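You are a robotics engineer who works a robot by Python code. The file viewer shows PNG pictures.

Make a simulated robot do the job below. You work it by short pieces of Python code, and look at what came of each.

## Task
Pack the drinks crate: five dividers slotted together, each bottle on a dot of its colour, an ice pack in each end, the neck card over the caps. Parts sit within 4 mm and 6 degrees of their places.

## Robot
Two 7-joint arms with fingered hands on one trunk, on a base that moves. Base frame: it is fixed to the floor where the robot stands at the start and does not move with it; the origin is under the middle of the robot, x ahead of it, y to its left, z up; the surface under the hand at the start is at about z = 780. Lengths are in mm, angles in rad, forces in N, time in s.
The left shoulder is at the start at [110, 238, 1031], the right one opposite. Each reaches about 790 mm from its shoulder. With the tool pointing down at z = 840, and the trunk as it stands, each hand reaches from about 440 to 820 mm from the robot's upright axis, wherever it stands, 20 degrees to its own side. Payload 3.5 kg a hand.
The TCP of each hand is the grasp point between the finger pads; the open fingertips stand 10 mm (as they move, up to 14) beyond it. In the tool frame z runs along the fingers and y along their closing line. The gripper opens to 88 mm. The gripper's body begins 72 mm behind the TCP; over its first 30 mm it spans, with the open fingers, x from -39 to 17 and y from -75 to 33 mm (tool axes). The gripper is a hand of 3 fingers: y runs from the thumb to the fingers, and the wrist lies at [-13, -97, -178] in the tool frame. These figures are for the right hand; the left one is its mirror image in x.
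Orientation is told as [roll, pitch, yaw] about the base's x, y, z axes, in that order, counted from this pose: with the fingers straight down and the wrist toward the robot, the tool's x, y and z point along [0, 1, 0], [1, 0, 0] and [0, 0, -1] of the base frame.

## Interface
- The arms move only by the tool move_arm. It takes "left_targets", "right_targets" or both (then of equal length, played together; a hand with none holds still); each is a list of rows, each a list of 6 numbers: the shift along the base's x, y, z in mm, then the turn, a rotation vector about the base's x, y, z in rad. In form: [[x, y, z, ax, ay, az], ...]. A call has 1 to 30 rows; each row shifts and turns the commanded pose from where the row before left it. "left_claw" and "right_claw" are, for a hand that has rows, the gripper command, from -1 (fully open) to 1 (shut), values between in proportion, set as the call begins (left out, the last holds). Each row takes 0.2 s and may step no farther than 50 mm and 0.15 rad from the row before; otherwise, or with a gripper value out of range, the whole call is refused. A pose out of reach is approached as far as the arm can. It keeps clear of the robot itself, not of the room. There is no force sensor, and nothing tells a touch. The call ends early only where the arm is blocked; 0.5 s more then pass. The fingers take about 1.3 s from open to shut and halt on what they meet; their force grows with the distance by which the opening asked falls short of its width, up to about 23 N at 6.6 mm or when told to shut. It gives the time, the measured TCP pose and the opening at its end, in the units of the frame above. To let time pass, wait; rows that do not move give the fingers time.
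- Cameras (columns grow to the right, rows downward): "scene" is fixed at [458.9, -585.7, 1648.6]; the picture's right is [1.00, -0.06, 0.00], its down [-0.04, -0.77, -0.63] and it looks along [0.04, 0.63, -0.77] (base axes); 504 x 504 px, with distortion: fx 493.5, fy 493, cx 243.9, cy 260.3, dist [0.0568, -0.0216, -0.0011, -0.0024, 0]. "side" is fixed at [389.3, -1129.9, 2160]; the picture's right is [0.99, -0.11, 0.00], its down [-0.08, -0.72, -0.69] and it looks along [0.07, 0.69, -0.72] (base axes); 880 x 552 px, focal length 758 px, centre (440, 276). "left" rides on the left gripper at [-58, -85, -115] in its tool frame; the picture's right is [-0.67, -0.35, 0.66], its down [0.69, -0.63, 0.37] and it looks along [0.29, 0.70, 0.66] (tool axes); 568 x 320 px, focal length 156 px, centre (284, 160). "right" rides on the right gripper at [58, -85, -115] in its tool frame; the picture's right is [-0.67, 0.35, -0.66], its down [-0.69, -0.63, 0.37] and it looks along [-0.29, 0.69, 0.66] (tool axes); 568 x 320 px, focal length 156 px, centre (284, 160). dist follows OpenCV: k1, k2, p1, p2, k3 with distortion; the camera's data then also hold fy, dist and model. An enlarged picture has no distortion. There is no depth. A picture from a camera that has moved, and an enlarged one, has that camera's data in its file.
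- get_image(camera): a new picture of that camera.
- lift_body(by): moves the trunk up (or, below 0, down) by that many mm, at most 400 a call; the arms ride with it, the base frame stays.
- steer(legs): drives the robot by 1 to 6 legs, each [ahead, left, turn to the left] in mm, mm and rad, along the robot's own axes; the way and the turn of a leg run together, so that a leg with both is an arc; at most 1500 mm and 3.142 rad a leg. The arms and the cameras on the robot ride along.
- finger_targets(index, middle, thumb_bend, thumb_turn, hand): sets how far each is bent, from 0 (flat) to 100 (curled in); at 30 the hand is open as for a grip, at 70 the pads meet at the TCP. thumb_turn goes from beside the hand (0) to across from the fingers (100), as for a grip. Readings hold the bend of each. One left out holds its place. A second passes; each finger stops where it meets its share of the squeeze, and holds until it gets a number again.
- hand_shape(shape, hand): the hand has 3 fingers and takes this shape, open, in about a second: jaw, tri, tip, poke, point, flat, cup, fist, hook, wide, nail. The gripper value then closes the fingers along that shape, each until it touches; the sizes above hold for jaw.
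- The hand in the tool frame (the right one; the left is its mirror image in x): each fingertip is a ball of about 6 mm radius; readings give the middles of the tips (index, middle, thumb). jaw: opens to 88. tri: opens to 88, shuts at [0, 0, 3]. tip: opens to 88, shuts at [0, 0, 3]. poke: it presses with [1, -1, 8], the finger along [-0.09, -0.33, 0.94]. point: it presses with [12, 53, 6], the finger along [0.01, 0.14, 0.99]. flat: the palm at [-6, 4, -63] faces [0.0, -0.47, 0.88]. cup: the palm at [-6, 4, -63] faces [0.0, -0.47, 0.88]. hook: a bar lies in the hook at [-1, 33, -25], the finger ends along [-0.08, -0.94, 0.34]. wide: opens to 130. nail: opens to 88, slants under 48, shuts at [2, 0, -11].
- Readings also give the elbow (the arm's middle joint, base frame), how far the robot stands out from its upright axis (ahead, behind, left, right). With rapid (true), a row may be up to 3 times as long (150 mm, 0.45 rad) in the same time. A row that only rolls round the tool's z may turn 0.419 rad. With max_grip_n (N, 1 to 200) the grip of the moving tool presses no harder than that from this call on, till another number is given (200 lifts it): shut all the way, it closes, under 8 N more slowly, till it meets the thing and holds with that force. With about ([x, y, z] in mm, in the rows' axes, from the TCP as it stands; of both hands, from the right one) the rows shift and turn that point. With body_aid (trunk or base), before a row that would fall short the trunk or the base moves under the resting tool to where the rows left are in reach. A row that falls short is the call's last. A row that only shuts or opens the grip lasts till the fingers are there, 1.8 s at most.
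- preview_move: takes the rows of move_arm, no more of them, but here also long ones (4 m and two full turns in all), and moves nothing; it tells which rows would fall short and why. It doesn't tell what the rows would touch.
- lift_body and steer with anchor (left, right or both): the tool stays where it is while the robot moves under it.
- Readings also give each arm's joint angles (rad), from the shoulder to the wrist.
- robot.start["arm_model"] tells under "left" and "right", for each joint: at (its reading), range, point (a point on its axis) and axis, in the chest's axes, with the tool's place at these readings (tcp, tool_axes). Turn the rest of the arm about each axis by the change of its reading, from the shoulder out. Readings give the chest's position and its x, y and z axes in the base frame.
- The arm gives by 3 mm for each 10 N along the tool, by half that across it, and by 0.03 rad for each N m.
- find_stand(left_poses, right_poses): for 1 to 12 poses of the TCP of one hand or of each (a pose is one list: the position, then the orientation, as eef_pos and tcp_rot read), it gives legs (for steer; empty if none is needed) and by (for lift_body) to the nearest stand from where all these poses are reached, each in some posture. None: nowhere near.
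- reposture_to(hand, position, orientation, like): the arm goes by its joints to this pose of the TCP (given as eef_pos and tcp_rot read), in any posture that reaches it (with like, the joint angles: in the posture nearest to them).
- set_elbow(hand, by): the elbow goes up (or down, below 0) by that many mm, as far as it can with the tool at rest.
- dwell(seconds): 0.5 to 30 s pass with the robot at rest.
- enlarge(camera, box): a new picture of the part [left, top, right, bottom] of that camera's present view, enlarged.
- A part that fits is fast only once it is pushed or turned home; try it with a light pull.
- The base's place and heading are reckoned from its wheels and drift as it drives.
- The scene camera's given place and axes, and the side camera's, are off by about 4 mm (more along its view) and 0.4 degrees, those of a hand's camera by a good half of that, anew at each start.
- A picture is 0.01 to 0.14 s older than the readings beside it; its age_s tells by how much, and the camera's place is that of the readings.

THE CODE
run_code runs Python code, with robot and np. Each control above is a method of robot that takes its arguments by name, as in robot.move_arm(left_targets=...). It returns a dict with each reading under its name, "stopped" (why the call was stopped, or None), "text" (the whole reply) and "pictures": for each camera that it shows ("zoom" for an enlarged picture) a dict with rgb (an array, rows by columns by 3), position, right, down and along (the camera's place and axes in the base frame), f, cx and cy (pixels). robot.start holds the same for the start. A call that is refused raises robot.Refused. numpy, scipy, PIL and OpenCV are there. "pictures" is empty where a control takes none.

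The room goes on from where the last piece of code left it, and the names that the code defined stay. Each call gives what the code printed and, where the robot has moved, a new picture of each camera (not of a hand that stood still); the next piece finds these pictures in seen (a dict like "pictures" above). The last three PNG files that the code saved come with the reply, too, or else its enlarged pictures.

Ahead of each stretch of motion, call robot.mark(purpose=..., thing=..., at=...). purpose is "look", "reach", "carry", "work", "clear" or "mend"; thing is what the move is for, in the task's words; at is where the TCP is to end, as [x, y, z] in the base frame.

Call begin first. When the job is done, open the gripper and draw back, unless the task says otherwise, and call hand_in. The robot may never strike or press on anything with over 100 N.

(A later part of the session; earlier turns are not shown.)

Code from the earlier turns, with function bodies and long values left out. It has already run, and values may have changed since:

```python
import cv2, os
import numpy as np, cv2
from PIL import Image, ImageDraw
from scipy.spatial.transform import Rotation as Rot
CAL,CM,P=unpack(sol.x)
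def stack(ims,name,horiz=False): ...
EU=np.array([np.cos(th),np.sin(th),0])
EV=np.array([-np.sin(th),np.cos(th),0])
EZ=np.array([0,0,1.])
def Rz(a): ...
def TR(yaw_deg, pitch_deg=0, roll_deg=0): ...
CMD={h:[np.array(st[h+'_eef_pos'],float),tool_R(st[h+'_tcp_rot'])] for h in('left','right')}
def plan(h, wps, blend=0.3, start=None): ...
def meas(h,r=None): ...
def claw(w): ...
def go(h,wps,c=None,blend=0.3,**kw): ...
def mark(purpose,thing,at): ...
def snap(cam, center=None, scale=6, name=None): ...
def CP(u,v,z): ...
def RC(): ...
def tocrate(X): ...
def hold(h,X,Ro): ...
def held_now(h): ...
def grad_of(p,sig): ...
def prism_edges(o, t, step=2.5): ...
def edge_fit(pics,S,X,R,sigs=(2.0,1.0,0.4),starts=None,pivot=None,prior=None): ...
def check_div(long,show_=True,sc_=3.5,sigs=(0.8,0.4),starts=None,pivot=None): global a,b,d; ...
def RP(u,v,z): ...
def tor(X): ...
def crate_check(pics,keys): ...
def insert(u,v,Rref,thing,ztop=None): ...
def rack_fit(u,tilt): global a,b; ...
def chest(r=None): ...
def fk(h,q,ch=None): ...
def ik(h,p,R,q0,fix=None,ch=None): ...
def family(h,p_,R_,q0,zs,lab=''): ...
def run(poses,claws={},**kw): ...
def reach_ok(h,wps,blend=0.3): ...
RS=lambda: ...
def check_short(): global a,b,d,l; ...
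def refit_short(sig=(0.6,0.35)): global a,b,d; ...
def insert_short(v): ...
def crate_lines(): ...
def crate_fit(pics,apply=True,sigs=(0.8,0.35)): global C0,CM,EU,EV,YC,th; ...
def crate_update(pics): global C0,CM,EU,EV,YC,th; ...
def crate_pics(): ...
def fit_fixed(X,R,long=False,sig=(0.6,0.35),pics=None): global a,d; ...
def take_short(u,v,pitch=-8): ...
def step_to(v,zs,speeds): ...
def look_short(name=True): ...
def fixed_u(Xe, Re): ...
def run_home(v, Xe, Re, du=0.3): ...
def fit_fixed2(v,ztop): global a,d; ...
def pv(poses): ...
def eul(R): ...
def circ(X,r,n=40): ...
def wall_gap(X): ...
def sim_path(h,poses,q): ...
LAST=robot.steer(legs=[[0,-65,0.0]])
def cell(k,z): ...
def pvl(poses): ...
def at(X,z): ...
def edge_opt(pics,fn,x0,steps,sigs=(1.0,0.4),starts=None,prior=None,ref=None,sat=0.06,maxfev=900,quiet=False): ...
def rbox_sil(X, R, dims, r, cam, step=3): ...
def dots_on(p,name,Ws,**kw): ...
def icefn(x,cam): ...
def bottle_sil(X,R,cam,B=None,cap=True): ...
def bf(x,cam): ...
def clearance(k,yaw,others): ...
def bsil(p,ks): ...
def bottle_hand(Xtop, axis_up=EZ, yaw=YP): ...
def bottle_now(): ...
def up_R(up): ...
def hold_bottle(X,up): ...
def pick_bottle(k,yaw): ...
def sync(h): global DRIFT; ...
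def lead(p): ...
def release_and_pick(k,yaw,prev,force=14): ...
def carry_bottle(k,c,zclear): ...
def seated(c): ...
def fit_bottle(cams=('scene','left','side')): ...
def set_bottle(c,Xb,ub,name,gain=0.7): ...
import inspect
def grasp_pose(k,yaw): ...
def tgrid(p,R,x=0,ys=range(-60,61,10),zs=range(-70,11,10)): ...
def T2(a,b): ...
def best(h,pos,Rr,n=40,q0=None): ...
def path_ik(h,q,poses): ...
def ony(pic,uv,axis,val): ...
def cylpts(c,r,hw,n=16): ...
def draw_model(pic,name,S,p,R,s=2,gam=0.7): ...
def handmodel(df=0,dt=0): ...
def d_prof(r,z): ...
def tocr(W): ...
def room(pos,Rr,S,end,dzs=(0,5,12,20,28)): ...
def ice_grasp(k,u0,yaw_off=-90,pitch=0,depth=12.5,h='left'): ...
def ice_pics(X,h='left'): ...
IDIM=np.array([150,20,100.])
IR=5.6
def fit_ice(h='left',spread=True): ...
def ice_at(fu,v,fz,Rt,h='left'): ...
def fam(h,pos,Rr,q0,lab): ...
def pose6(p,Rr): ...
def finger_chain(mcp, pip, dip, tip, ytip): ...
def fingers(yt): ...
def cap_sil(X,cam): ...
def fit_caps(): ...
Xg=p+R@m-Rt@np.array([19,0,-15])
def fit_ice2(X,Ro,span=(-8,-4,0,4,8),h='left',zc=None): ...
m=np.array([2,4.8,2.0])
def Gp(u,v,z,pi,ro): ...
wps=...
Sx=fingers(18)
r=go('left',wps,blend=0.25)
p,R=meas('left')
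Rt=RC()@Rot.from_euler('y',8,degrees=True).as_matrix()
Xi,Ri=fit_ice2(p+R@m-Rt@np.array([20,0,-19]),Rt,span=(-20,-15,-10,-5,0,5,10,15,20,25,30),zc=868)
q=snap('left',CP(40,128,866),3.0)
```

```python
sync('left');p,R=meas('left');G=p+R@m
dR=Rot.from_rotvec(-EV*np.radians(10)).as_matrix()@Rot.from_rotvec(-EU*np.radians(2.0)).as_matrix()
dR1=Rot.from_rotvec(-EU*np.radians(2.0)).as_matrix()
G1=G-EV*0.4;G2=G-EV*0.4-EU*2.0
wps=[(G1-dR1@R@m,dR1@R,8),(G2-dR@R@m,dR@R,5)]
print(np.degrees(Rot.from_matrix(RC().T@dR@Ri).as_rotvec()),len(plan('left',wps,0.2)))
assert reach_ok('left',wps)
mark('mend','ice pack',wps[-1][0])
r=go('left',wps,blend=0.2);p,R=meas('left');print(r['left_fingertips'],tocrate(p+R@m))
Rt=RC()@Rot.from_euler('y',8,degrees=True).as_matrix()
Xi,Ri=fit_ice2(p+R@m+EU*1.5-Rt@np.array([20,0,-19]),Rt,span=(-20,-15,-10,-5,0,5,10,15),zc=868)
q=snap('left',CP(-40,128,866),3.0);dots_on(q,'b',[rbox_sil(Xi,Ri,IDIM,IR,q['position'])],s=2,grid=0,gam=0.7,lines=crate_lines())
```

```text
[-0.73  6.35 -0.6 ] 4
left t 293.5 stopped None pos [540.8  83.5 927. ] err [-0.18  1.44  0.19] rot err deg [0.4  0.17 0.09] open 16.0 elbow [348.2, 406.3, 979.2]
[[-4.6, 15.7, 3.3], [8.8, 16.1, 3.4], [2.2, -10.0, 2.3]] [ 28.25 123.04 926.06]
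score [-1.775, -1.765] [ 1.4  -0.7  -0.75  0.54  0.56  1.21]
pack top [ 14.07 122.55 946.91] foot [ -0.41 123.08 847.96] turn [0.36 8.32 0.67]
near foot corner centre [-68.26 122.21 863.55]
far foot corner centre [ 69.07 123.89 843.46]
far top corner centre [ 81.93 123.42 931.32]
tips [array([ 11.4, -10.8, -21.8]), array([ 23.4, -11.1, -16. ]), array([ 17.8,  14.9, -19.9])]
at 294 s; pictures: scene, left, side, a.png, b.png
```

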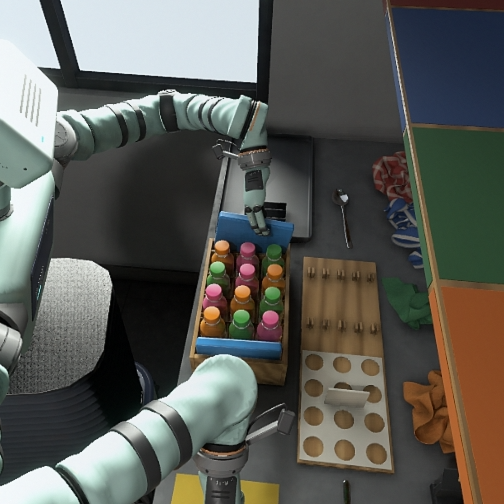

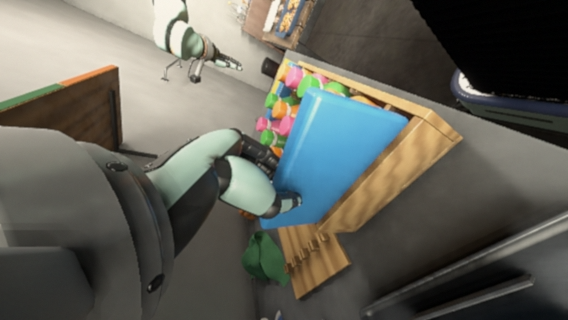

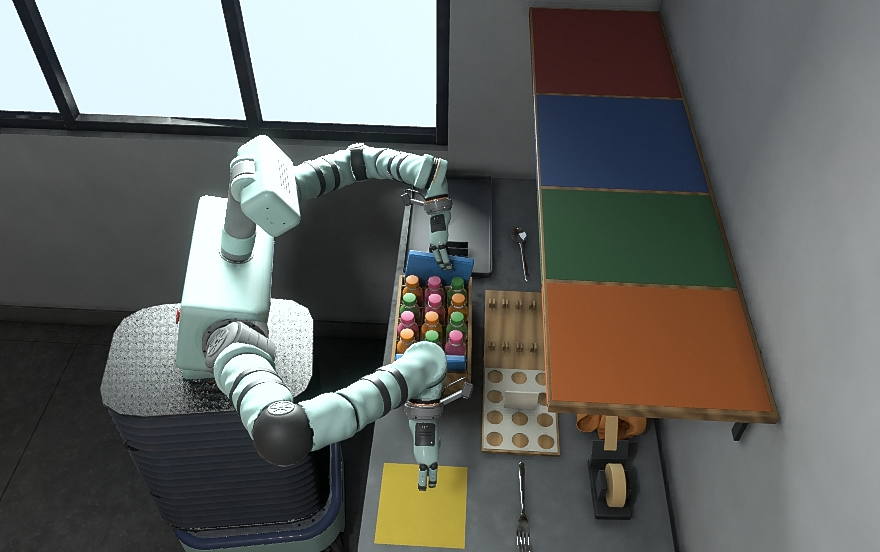

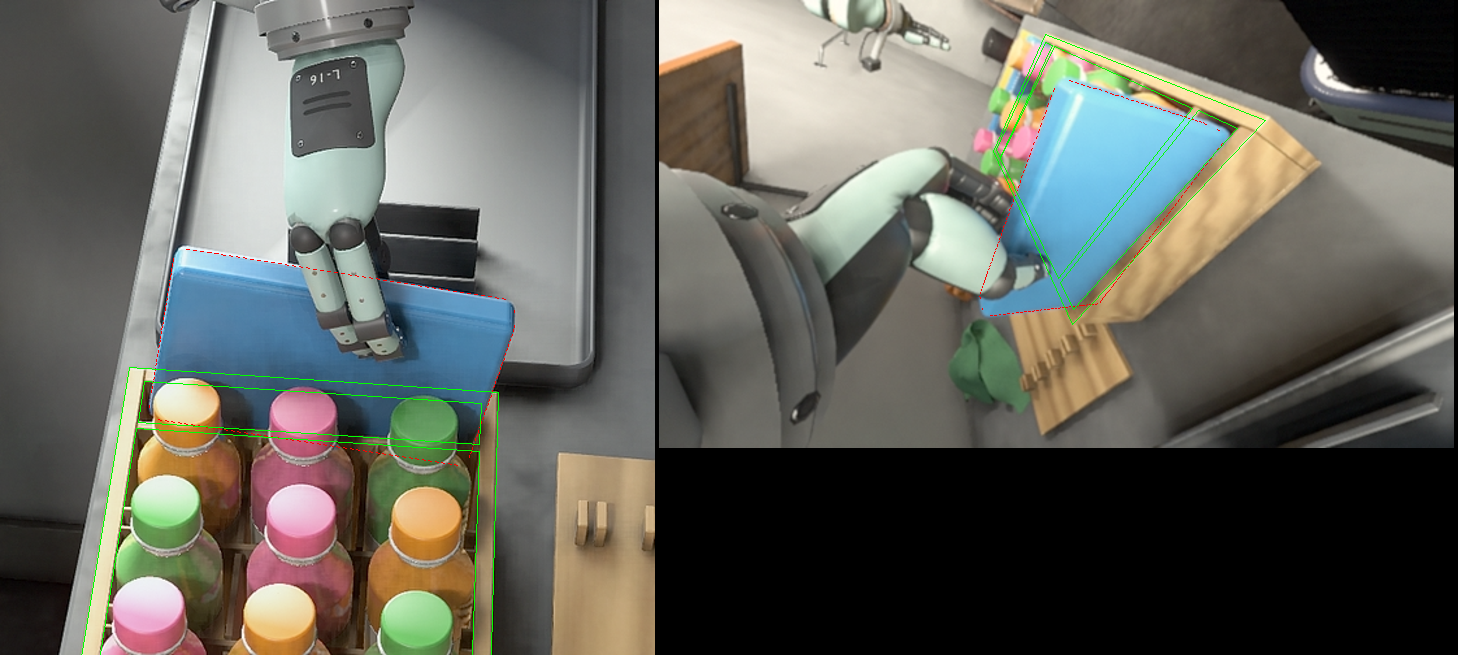

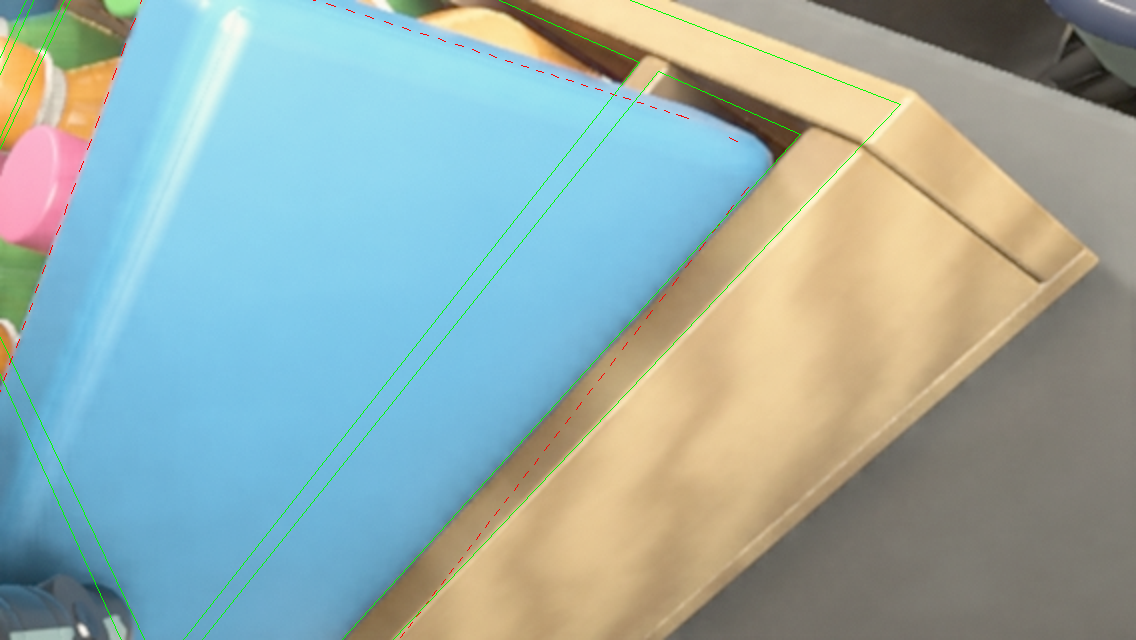

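```python
sync('left');p,R=meas('left');G=tocrate(p+R@m)
OFF=EU*2.6+EV*0.5
wps=[(CP(*(G+[-2.6,-1.5,-15]))-R@m,R,28),Gp(*(G+[-11.6,-1.7,-4]),-13.5,-3)+(14,),Gp(*(G+[-10.0,-1.7,-8]),-11.5,-3)+(14,)]
Sx=fingers(16)
print([round(room(pos+OFF,Rr,Sx,1,(0,))[0],1) for pos,Rr in plan('left',wps,0.2)])
assert reach_ok('left',wps)
mark('mend','ice pack',wps[-1][0])
r=go('left',wps,blend=0.2);p,R=meas('left');print(r['left_fingertips'],tocrate(p+R@m))
Xi,Ri=fit_ice2(p+R@m+EU*1.5-RC()@np.array([20,0,-19]),RC(),span=(-10,-5,0,5,10,15),zc=868)
q=snap('left',CP(-40,128,866),2.2);dots_on(q,'b',[rbox_sil(Xi,Ri,IDIM,IR,q['position'])],s=2,grid=0,gam=0.7,lines=crate_lines())
```

```text
[np.float64(18.0), np.float64(13.5), np.float64(9.3), np.float64(8.3), np.float64(10.8), np.float64(13.5), np.float64(14.7), np.float64(15.5), np.float64(16.0), np.float64(15.2), np.float64(14.9)]
left t 296.0 stopped None pos [530.8  83.7 918.4] err [-0.47  0.33 -0.76] rot err deg [-0.1  -0.18  0.15] open 15.6 elbow [362.1, 391.0, 984.0]
[[-4.5, 17.0, 3.2], [8.6, 16.9, 4.1], [3.7, -9.9, 1.5]] [ 17.75 121.61 917.31]
score [-1.692, -1.692] [ 3.49 -2.84  2.8   3.14  6.47  0.33]
pack top [  3.1  119.29 939.11] foot [ -3.37 122.42 839.37] turn [1.8  3.71 0.19]
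near foot corner centre [-72.26 121.94 849.44]
far foot corner centre [ 66.25 122.54 840.47]
far top corner centre [ 72.   119.77 929.04]
tips [array([  9.4, -10.5, -19.3]), array([ 22.5, -10.7, -20. ]), array([ 18. ,  16. , -23.7])]
at 296 s; pictures: scene, left, side, a.png, b.png
```

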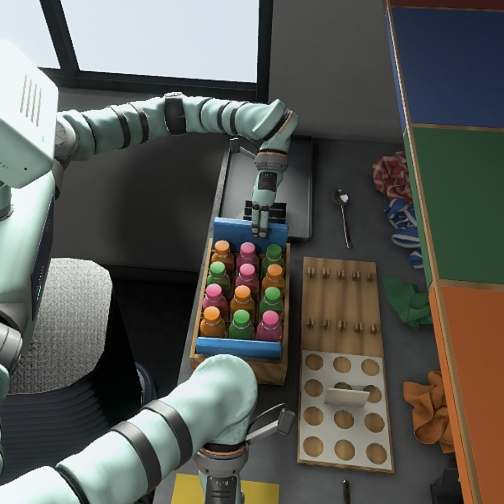

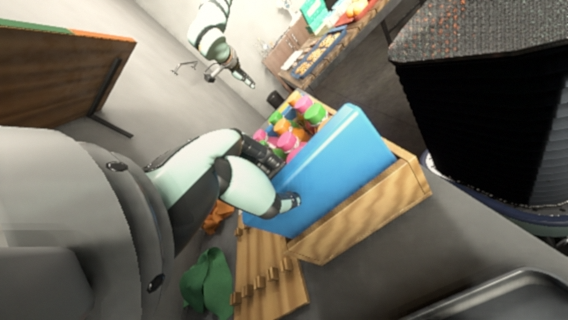

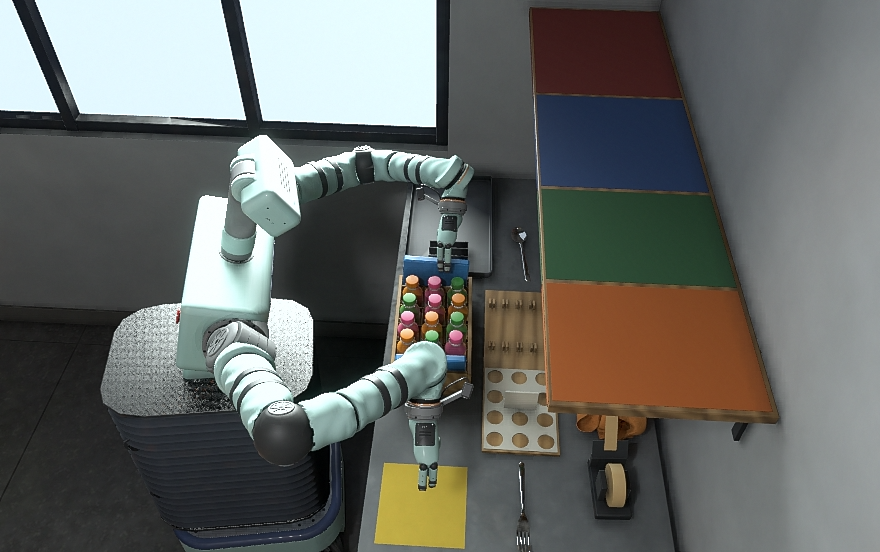

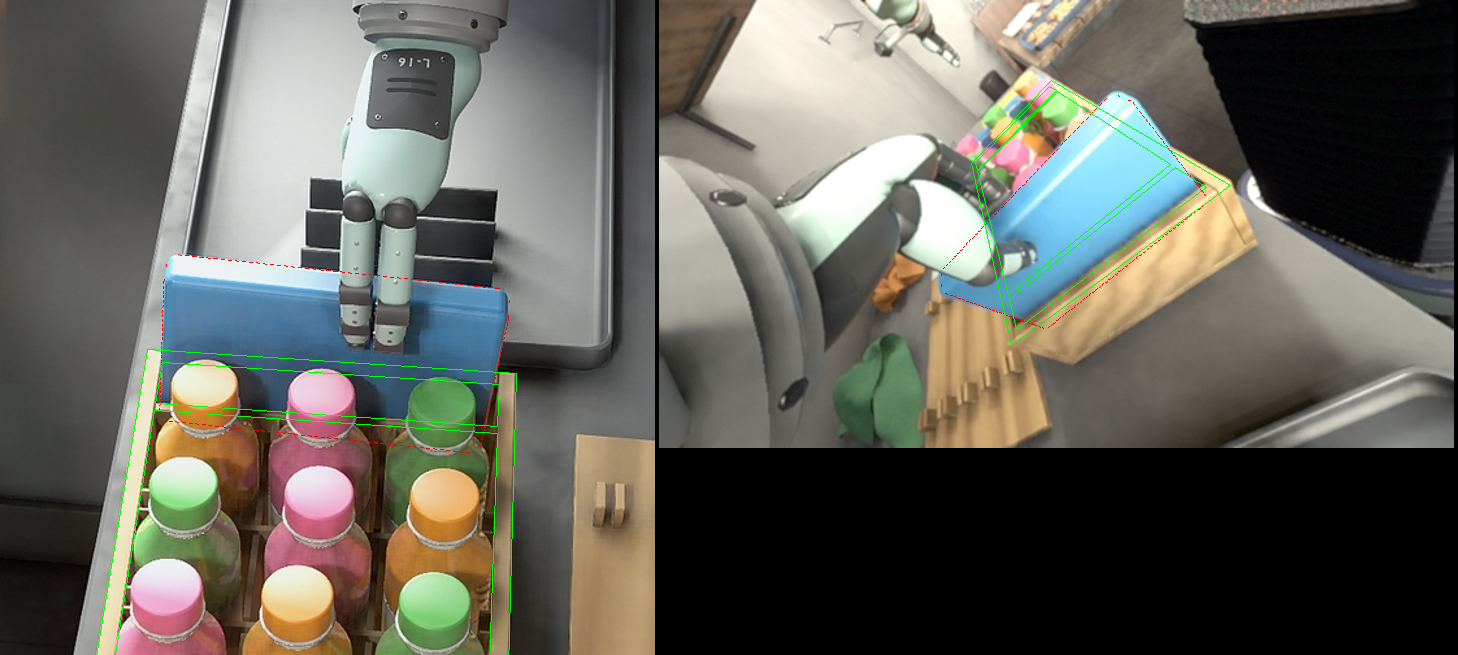

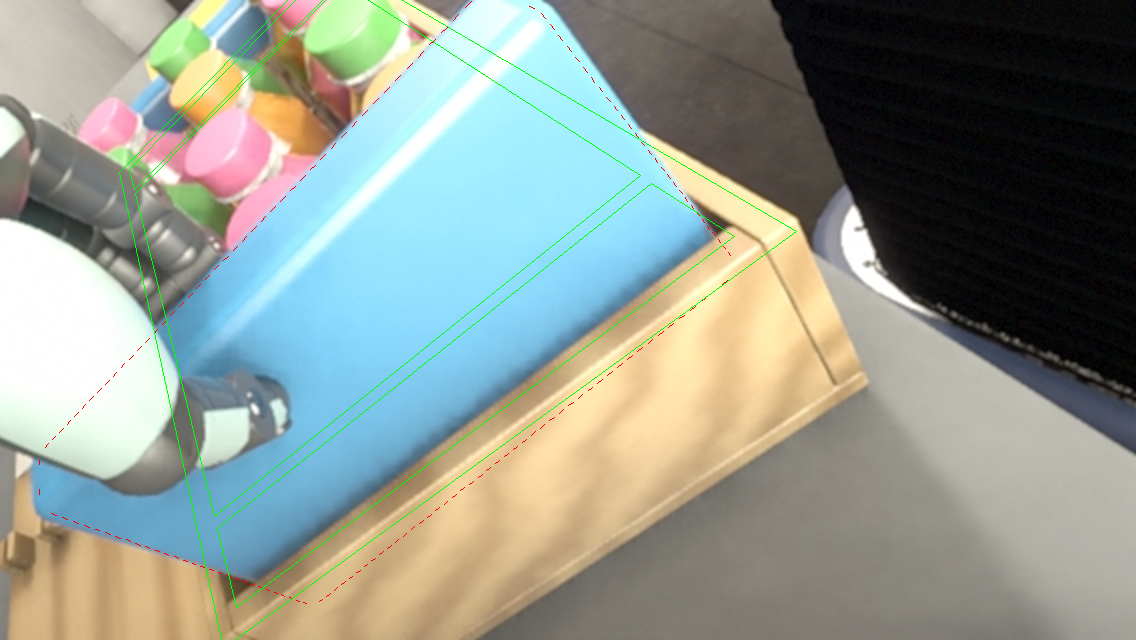

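```python
def segs(L,step=3):
    W=[];T=[]
    for a,b in L:
        n=max(2,int(np.linalg.norm(b-a)/step));W.append(np.linspace(a,b,n));T.append(np.tile((b-a)/np.linalg.norm(b-a),(n,1)))
    return np.vstack(W),np.vstack(T)
def shifted(q,d):
    q=dict(q);q['position']=q['position']+d;return q
def align_end(q):
    a,b,zt,zb=CM[5],CM[6],CM[7],CM[8]
    W,T=segs([(CP(-76,133.5,zt),CP(76,133.5,zt)),(CP(-a,110,zt),CP(-a,b,zt)),(CP(-a,b,zt-3),CP(-a,b,zb+3)),(CP(a,b,zt-3),CP(a,b,zb+3)),(CP(-80,b,zb),CP(80,b,zb))],2)
    x,s=edge_opt([q],lambda x,cam:(W-x,T),np.zeros(3),[1,1,1],sigs=(1.2,0.45),starts=[[i,j,k] for i in(-1,1,3) for j in(-1,1,3) for k in(-2,0,2)],ref=CP(0,141,840),sat=0.08,prior=[4,4,2])
    print('hand is truly off by (u,v,z)',(RC().T@x).round(1));return x,(W,T)
def fit_ice3(X,Ro):
    c=X-Ro[:,2]*30;ql_=snap('left',CP(0,130,870),1.5);d,WT=align_end(ql_)
    pics=[snap('scene',c,4),shifted(ql_,d),snap('side',c,6)]
    def pose(x): return X+x[:3],Rot.from_rotvec(Ro@x[3:6]).as_matrix()@Ro
    def fn(x,cam):
        W,T=rbox_sil(*pose(x),IDIM,IR,cam,2);k=W[:,2]>868;return W[k],T[k]
    x,sc_=edge_opt(pics,fn,np.zeros(6),[1,1,1,.01,.01,.01],sigs=(1.2,0.45),starts=[[0,j,k,a,0,0] for j in(-2,0,2,4) for k in(-3,0,3) for a in(-6,-3,0,3)],ref=c,sat=0.08,prior=[5,5,5,6,6,4])
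    Xx,Rr=pose(x)
    dots_on(pics[0],'a',[rbox_sil(Xx,Rr,IDIM,IR,pics[0]['position'])],s=1.8,lines=crate_lines(),gam=0.8,grid=0)
    dots_on(pics[1],'b',[rbox_sil(Xx,Rr,IDIM,IR,pics[1]['position']),WT],s=2.2,gam=0.8,grid=0)
    print('pack top',tocrate(Xx),'foot',tocrate(Xx-Rr[:,2]*100),'turn',np.degrees(Rot.from_matrix(RC().T@Rr).as_rotvec()))
    for nm,a,b in(('near foot',-69.4,-94.4),('far foot',69.4,-94.4)):print(nm,'corner centre',tocrate(Xx+Rr@[a,0,b]))
    p,R=meas('left');print('tips',[(Rr.T@(p+d+R@np.array(t)-Xx)).round(1) for t in LAST['left_fingertips']],'G',tocrate(p+d+R@m))
    return Xx,Rr,d
Xi,Ri,dH=fit_ice3(Xi,Ri)
```

```text
score [-0.636, -0.636] [ 0.35 -1.03 -5.22]
hand is truly off by (u,v,z) [ 0.5 -1.  -5.2]
score [-1.923, -1.923] [ 0.24  3.15 -2.48 -7.69 -0.2  -0.23]
pack top [  2.9  122.44 936.63] foot [ -3.34 117.89 836.93] turn [-2.61  3.58  0.2 ]
near foot corner centre [-72.26 118.   846.85]
far foot corner centre [ 66.27 118.29 838.17]
tips [array([ 10.2, -12.9, -23. ]), array([ 23.3, -13.1, -23.7]), array([ 18.7,  13.8, -25.4])] G [ 18.24 120.64 912.09]
at 296 s; pictures: a.png, b.png
```

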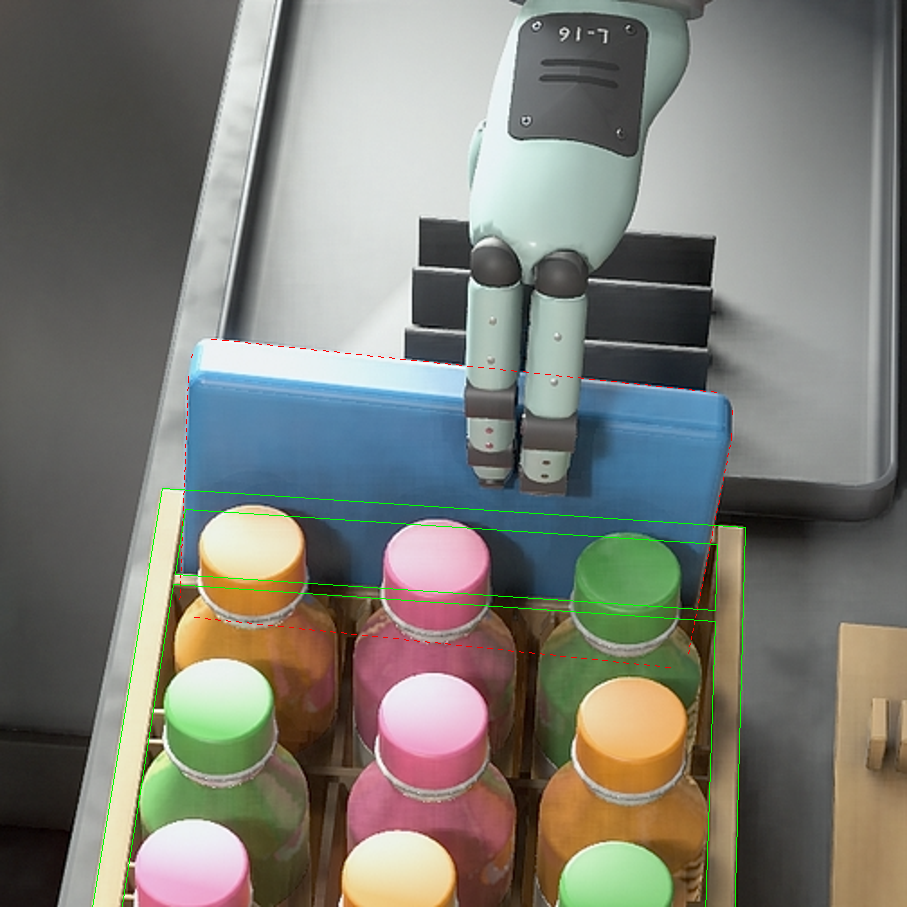

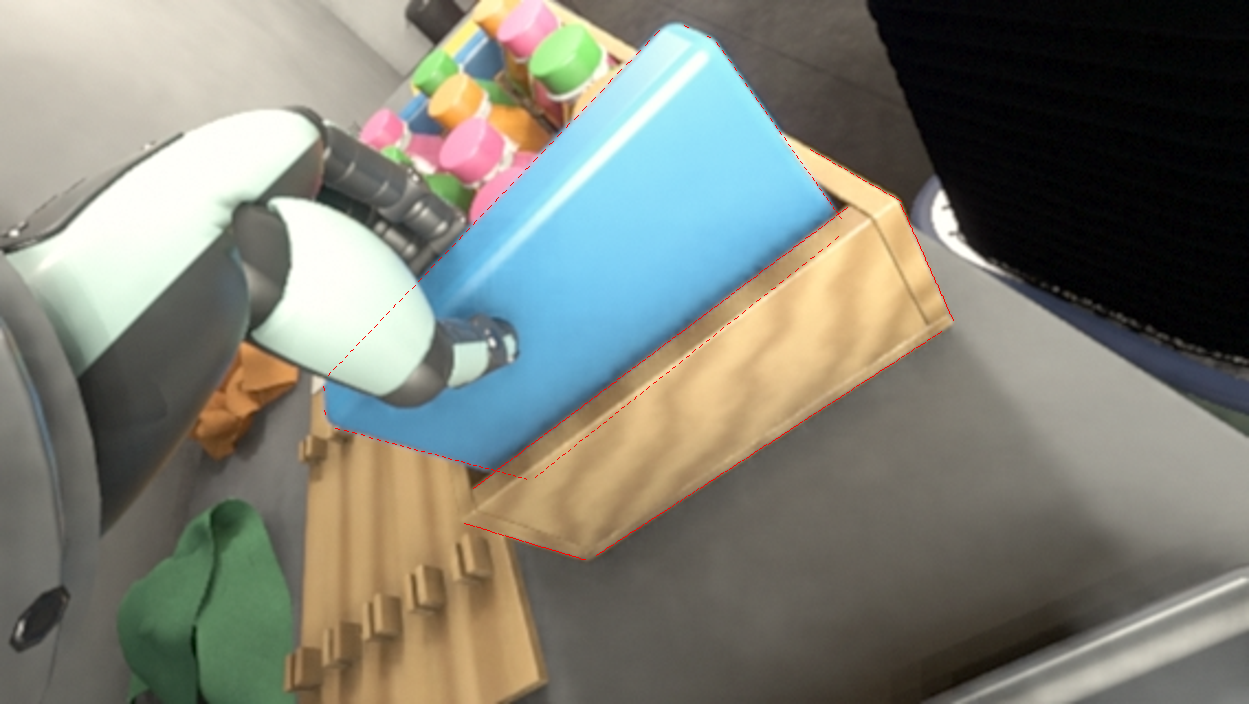

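```python
sync('left');p,R=meas('left');G=tocrate(p+R@m)
wps=[Gp(*(G+[1.0,0,0]),-9.8,0.7)+(10,),Gp(*(G+[1.6,0,-22]),-9.8,0.7)+(40,)]
OFF=EU*1.5+EV*0.5-EZ*1.5
print([round(room(pos+OFF,Rr,fingers(17),1,(0,))[0],1) for pos,Rr in plan('left',wps,0.2)])
mark('mend','ice pack',wps[-1][0]-EZ*20)
r=go('left',wps,blend=0.2);p,R=meas('left');print(r['left_fingertips'],tocrate(p+R@m))
Xi,Ri,dH=fit_ice3(Xi-EZ*22+EU*1,RC()@Rot.from_euler('y',1,degrees=True).as_matrix())
```

```text
[np.float64(12.5), np.float64(10.1), np.float64(5.6), np.float64(4.0), np.float64(4.1)]
left t 297.8 stopped None pos [533.2  83.4 897.6] err [ 0.94 -0.04  1.16] rot err deg [ 0.09  0.17 -0.55] open 15.5 elbow [360.4, 391.1, 971.5]
[[-4.5, 17.0, 3.2], [8.6, 16.9, 4.1], [3.7, -9.9, 1.5]] [ 20.23 121.68 896.46]
score [-0.616, -0.616] [ 1.   -1.04 -1.82]
hand is truly off by (u,v,z) [ 1.1 -0.9 -1.8]
score [-1.339, -1.335] [0.54 2.6  3.   0.3  3.03 3.54]
pack top [  4.07 125.09 917.63] foot [ -0.71 125.34 817.74] turn [0.19 2.74 2.02]
near foot corner centre [-69.72 122.87 826.64]
far foot corner centre [ 68.83 127.78 820.03]
tips [array([ 11.2, -16.9, -21.6]), array([ 24.3, -17.5, -21.8]), array([ 20.6,   9.5, -24.1])] G [ 21.36 120.8  894.64]
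at 298 s; pictures: scene, left, side, a.png, b.png
```

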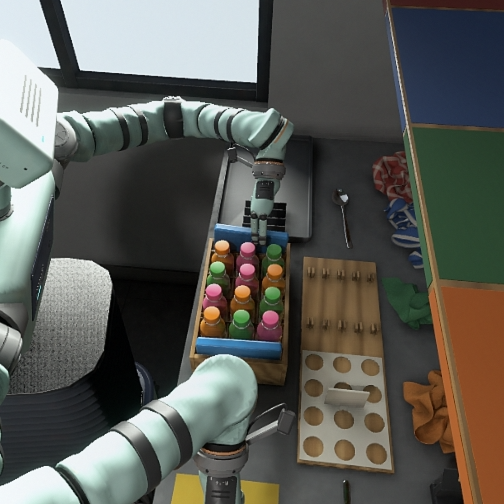

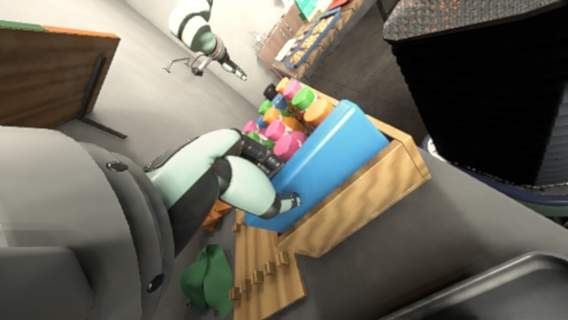

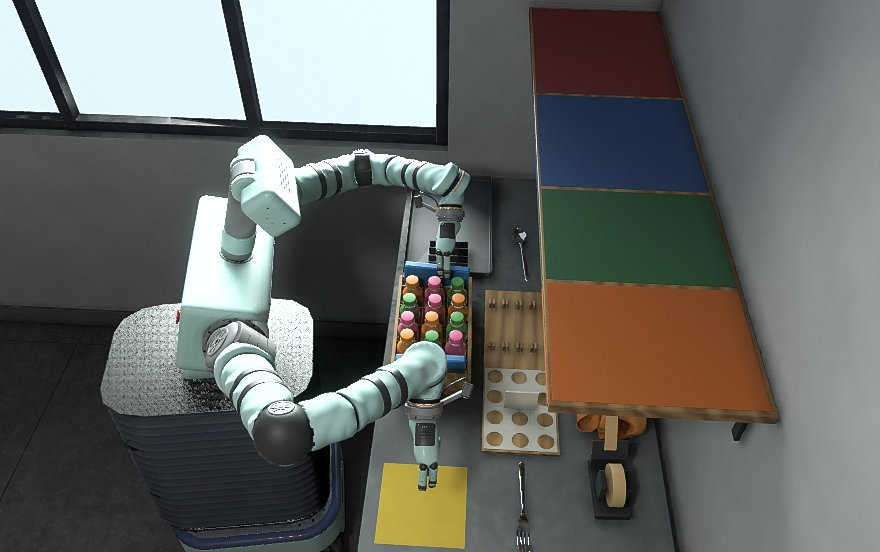

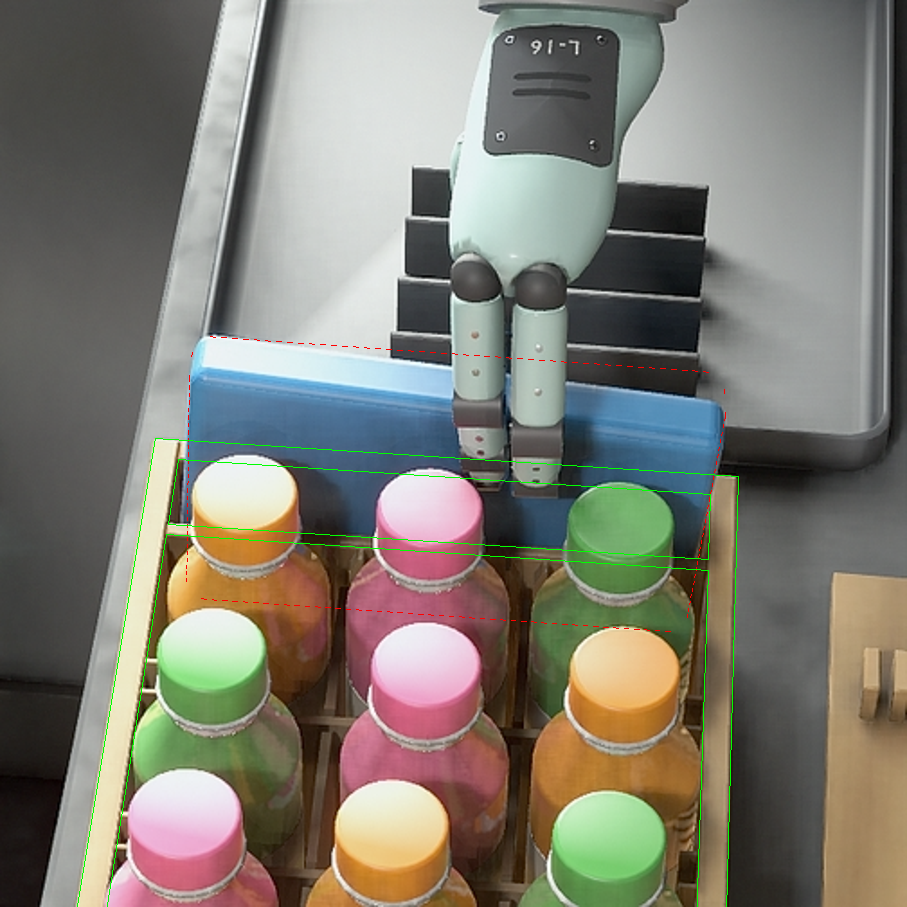

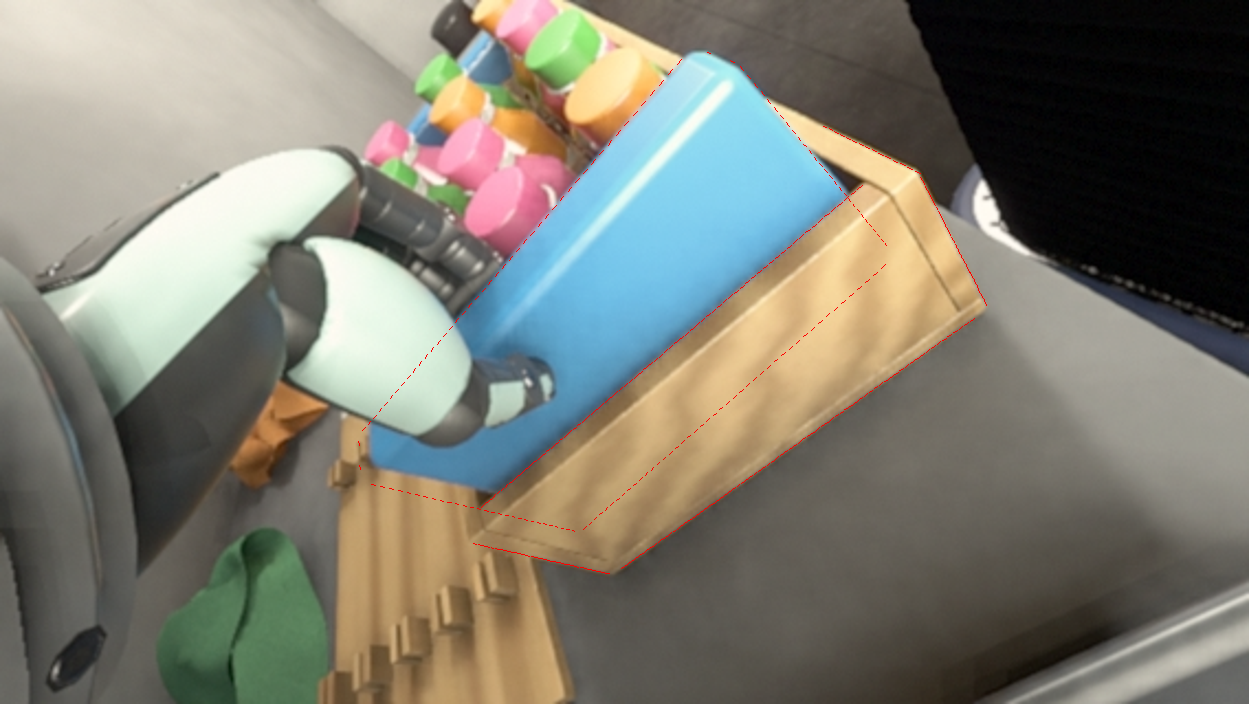

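```python
Xi,Ri,dH=fit_ice3(CP(4.5,122,915),RC()@Rot.from_euler('y',5.3,degrees=True).as_matrix())
```

```text
score [-0.616, -0.616] [ 0.99 -1.04 -1.82]
hand is truly off by (u,v,z) [ 1.1 -0.9 -1.8]
score [-1.895, -1.891] [ 0.02  0.05  0.45 -1.93 -1.48 -1.91]
pack top [  4.51 122.05 915.45] foot [ -3.27 120.1  815.78] turn [-1.16  4.45 -1.04]
near foot corner centre [-72.01 121.53 826.73]
far foot corner centre [ 66.34 118.9  815.98]
tips [array([ 12. , -12.8, -19.4]), array([ 25.2, -12.7, -19.2]), array([ 20.1,  14.1, -21. ])] G [ 21.36 120.8  894.63]
at 298 s; pictures: a.png, b.png
```

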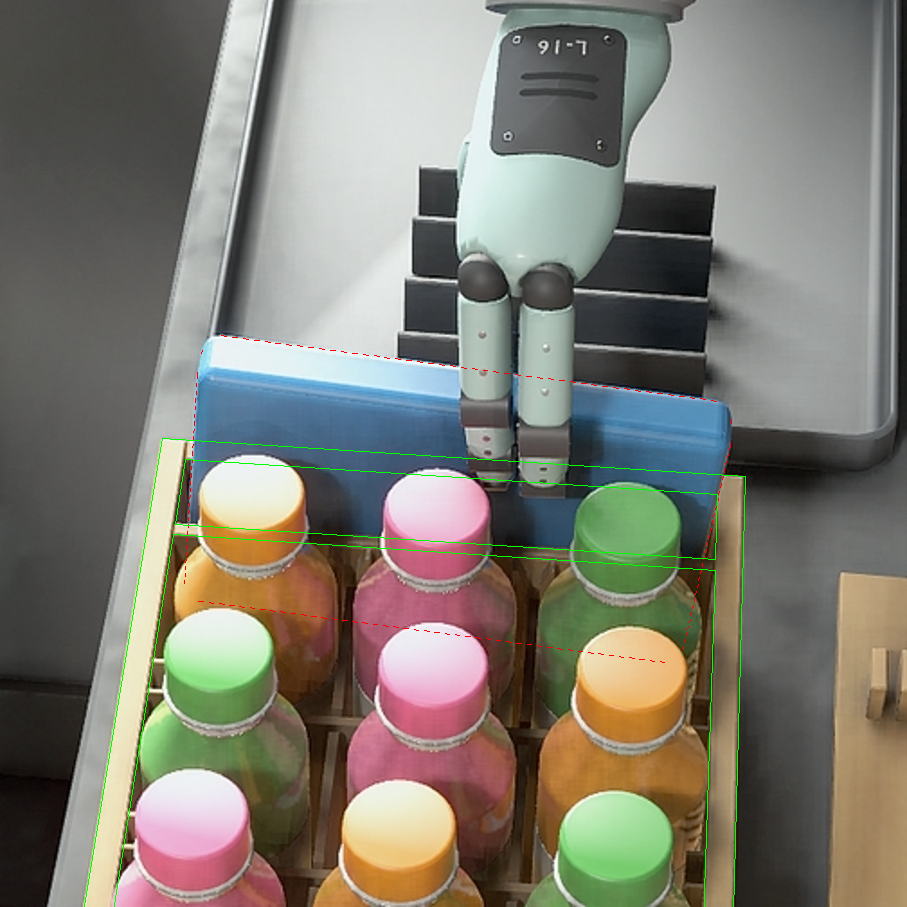

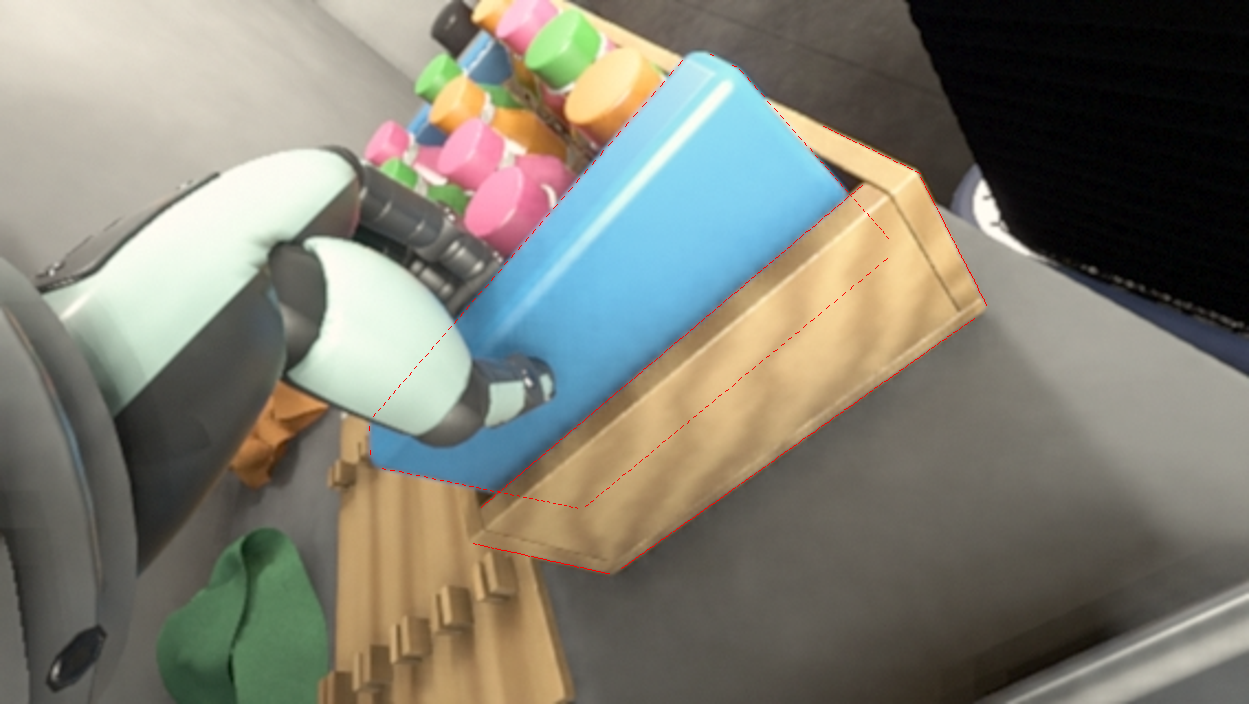

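```python
sync('left');p,R=meas('left');G=tocrate(p+R@m)
wps=[Gp(*(G+[-0.6,0.4,-15]),-11,0)+(35,),Gp(*(G+[-0.8,0.6,-22]),-11,0)+(18,)]
OFF=EU*1.1-EZ*1.0
print([round(room(pos+OFF,Rr,fingers(17),1,(0,))[0],1) for pos,Rr in plan('left',wps,0.2)],room(wps[-1][0]+OFF,wps[-1][1],fingers(19.5),1))
mark('mend','ice pack',wps[-1][0])
r=go('left',wps,blend=0.2);p,R=meas('left');print(r['left_fingertips'],tocrate(p+R@m))
Xi,Ri,dH=fit_ice3(Xi-EZ*22-EU*1,RC()@Rot.from_euler('y',3.8,degrees=True).as_matrix())
```

```text
[np.float64(4.0), np.float64(4.3), np.float64(3.0), np.float64(1.8), np.float64(1.9)] (np.float64(0.3763700558812364), np.float64(6.224689882821963))
left t 299.0 stopped None pos [532.2  81.4 875.7] err [-0.27 -2.72  0.19] rot err deg [ 0.07 -0.35  0.29] open 15.5 elbow [349.7, 395.6, 957.5]
[[-4.5, 17.0, 3.2], [8.6, 16.9, 4.1], [2.2, -10.5, 0.5]] [ 19.58 119.57 874.65]
score [-0.623, -0.623] [ 0.73 -2.22 -2.96]
hand is truly off by (u,v,z) [ 1.  -2.1 -3. ]
score [-1.893, -1.89] [ 0.67 -0.88  1.05 -4.61  1.24  0.12]
pack top [  4.3  121.27 894.51] foot [ -3.56 116.66 794.92] turn [-2.64  4.51  0.16]
near foot corner centre [-72.3  116.85 805.96]
far foot corner centre [ 66.07 116.98 795.04]
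tips [array([ 11.5, -15.1, -21.6]), array([ 24.7, -15.1, -21.4]), array([ 18.3,  12.5, -22.3])] G [ 20.62 117.47 871.7 ]
at 299 s; pictures: scene, left, side, a.png, b.png
```

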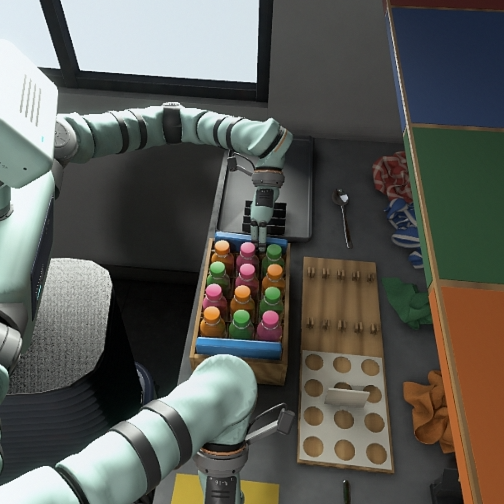

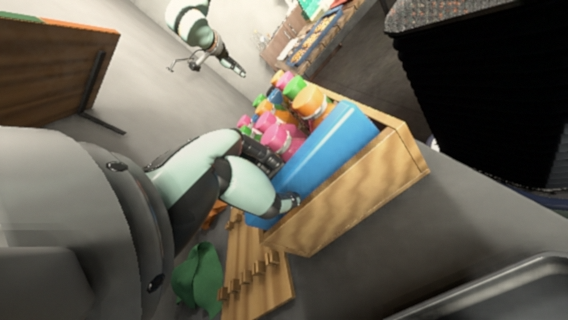

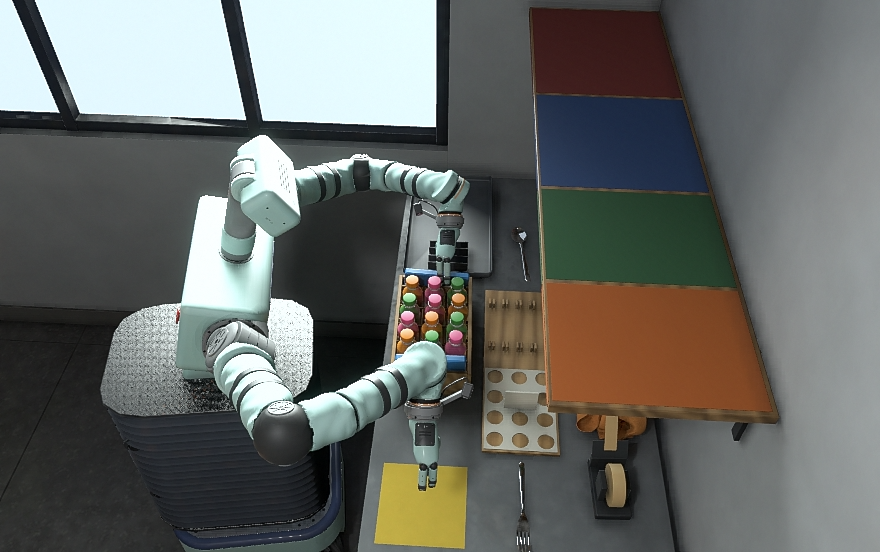

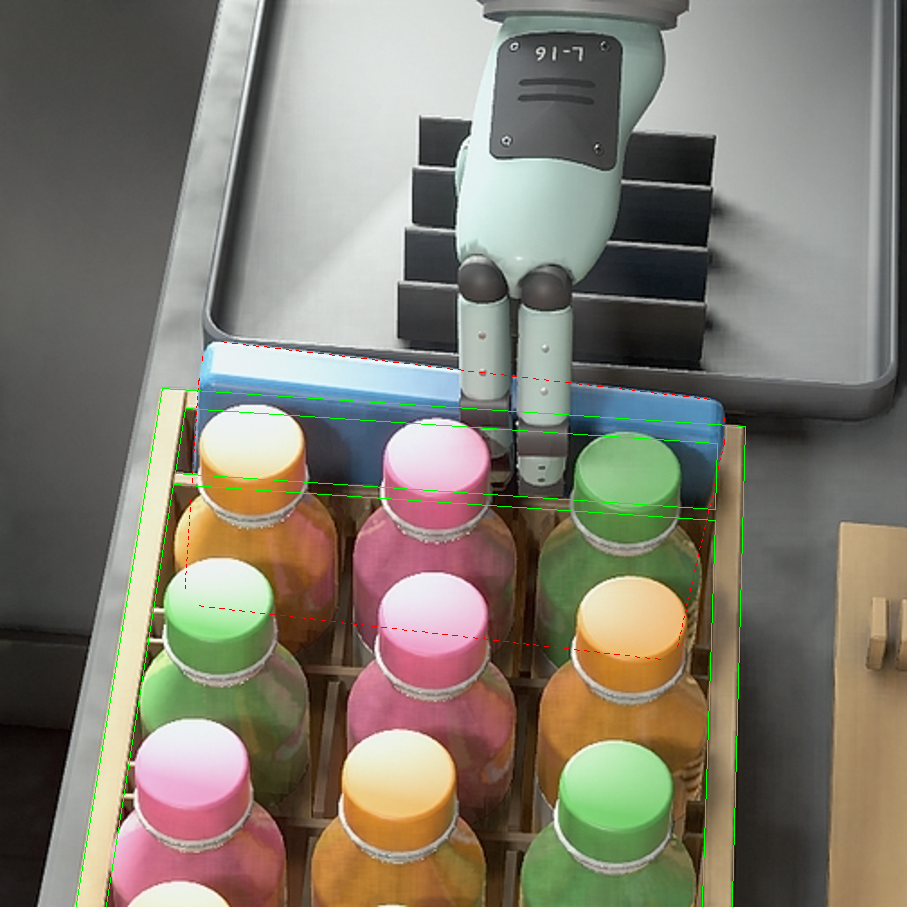

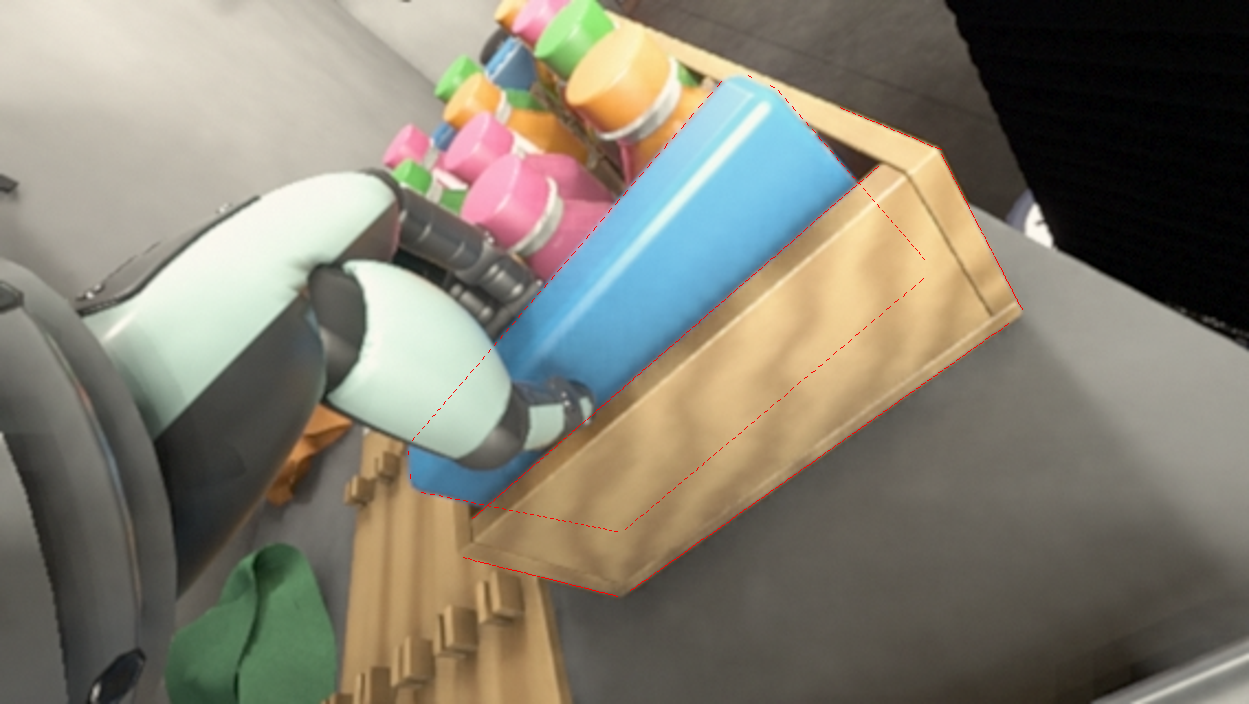

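```python
p,R=meas('left')
mark('clear','ice pack',p+EZ*60)
c=CMD['left']
r=run({'left':[(c[0]+EV*0.5,c[1]),(c[0]+EV*1.0,c[1]),(c[0]+EV*1.0,c[1])]},{'left':claw(26)});p,R=meas('left');print(r['left_fingertips'],tocrate(p+R@m))
Xi,Ri,dH=fit_ice3(CP(0,121,889),RC())
```

```text
left t 300.6 stopped None pos [532.4  83.1 877. ] err [-0.21 -2.01  1.49] rot err deg [-0.03 -0.22  0.27] open 23.7 elbow [353.8, 392.3, 956.6]
[[-4.1, 18.4, 3.0], [10.6, 20.7, 4.7], [3.1, -14.7, 2.1]] [ 19.54 121.27 875.96]
score [-0.596, -0.596] [ 1.65 -2.55 -2.99]
hand is truly off by (u,v,z) [ 2.  -2.3 -3. ]
score [-2.059, -2.058] [ 2.6   0.76  0.05 -1.37 -0.33  0.16]
pack top [  2.47 122.12 889.05] foot [  2.79 120.75 789.06] turn [-0.79 -0.19  0.09]
near foot corner centre [-66.62 120.72 794.43]
far foot corner centre [ 72.18 120.94 794.88]
tips [array([ 13. , -16.5, -14.8]), array([ 27.7, -19.1, -16. ]), array([ 20.1,  16.2, -19.7])] G [ 21.53 118.98 872.97]
at 301 s; pictures: scene, left, side, a.png, b.png
```

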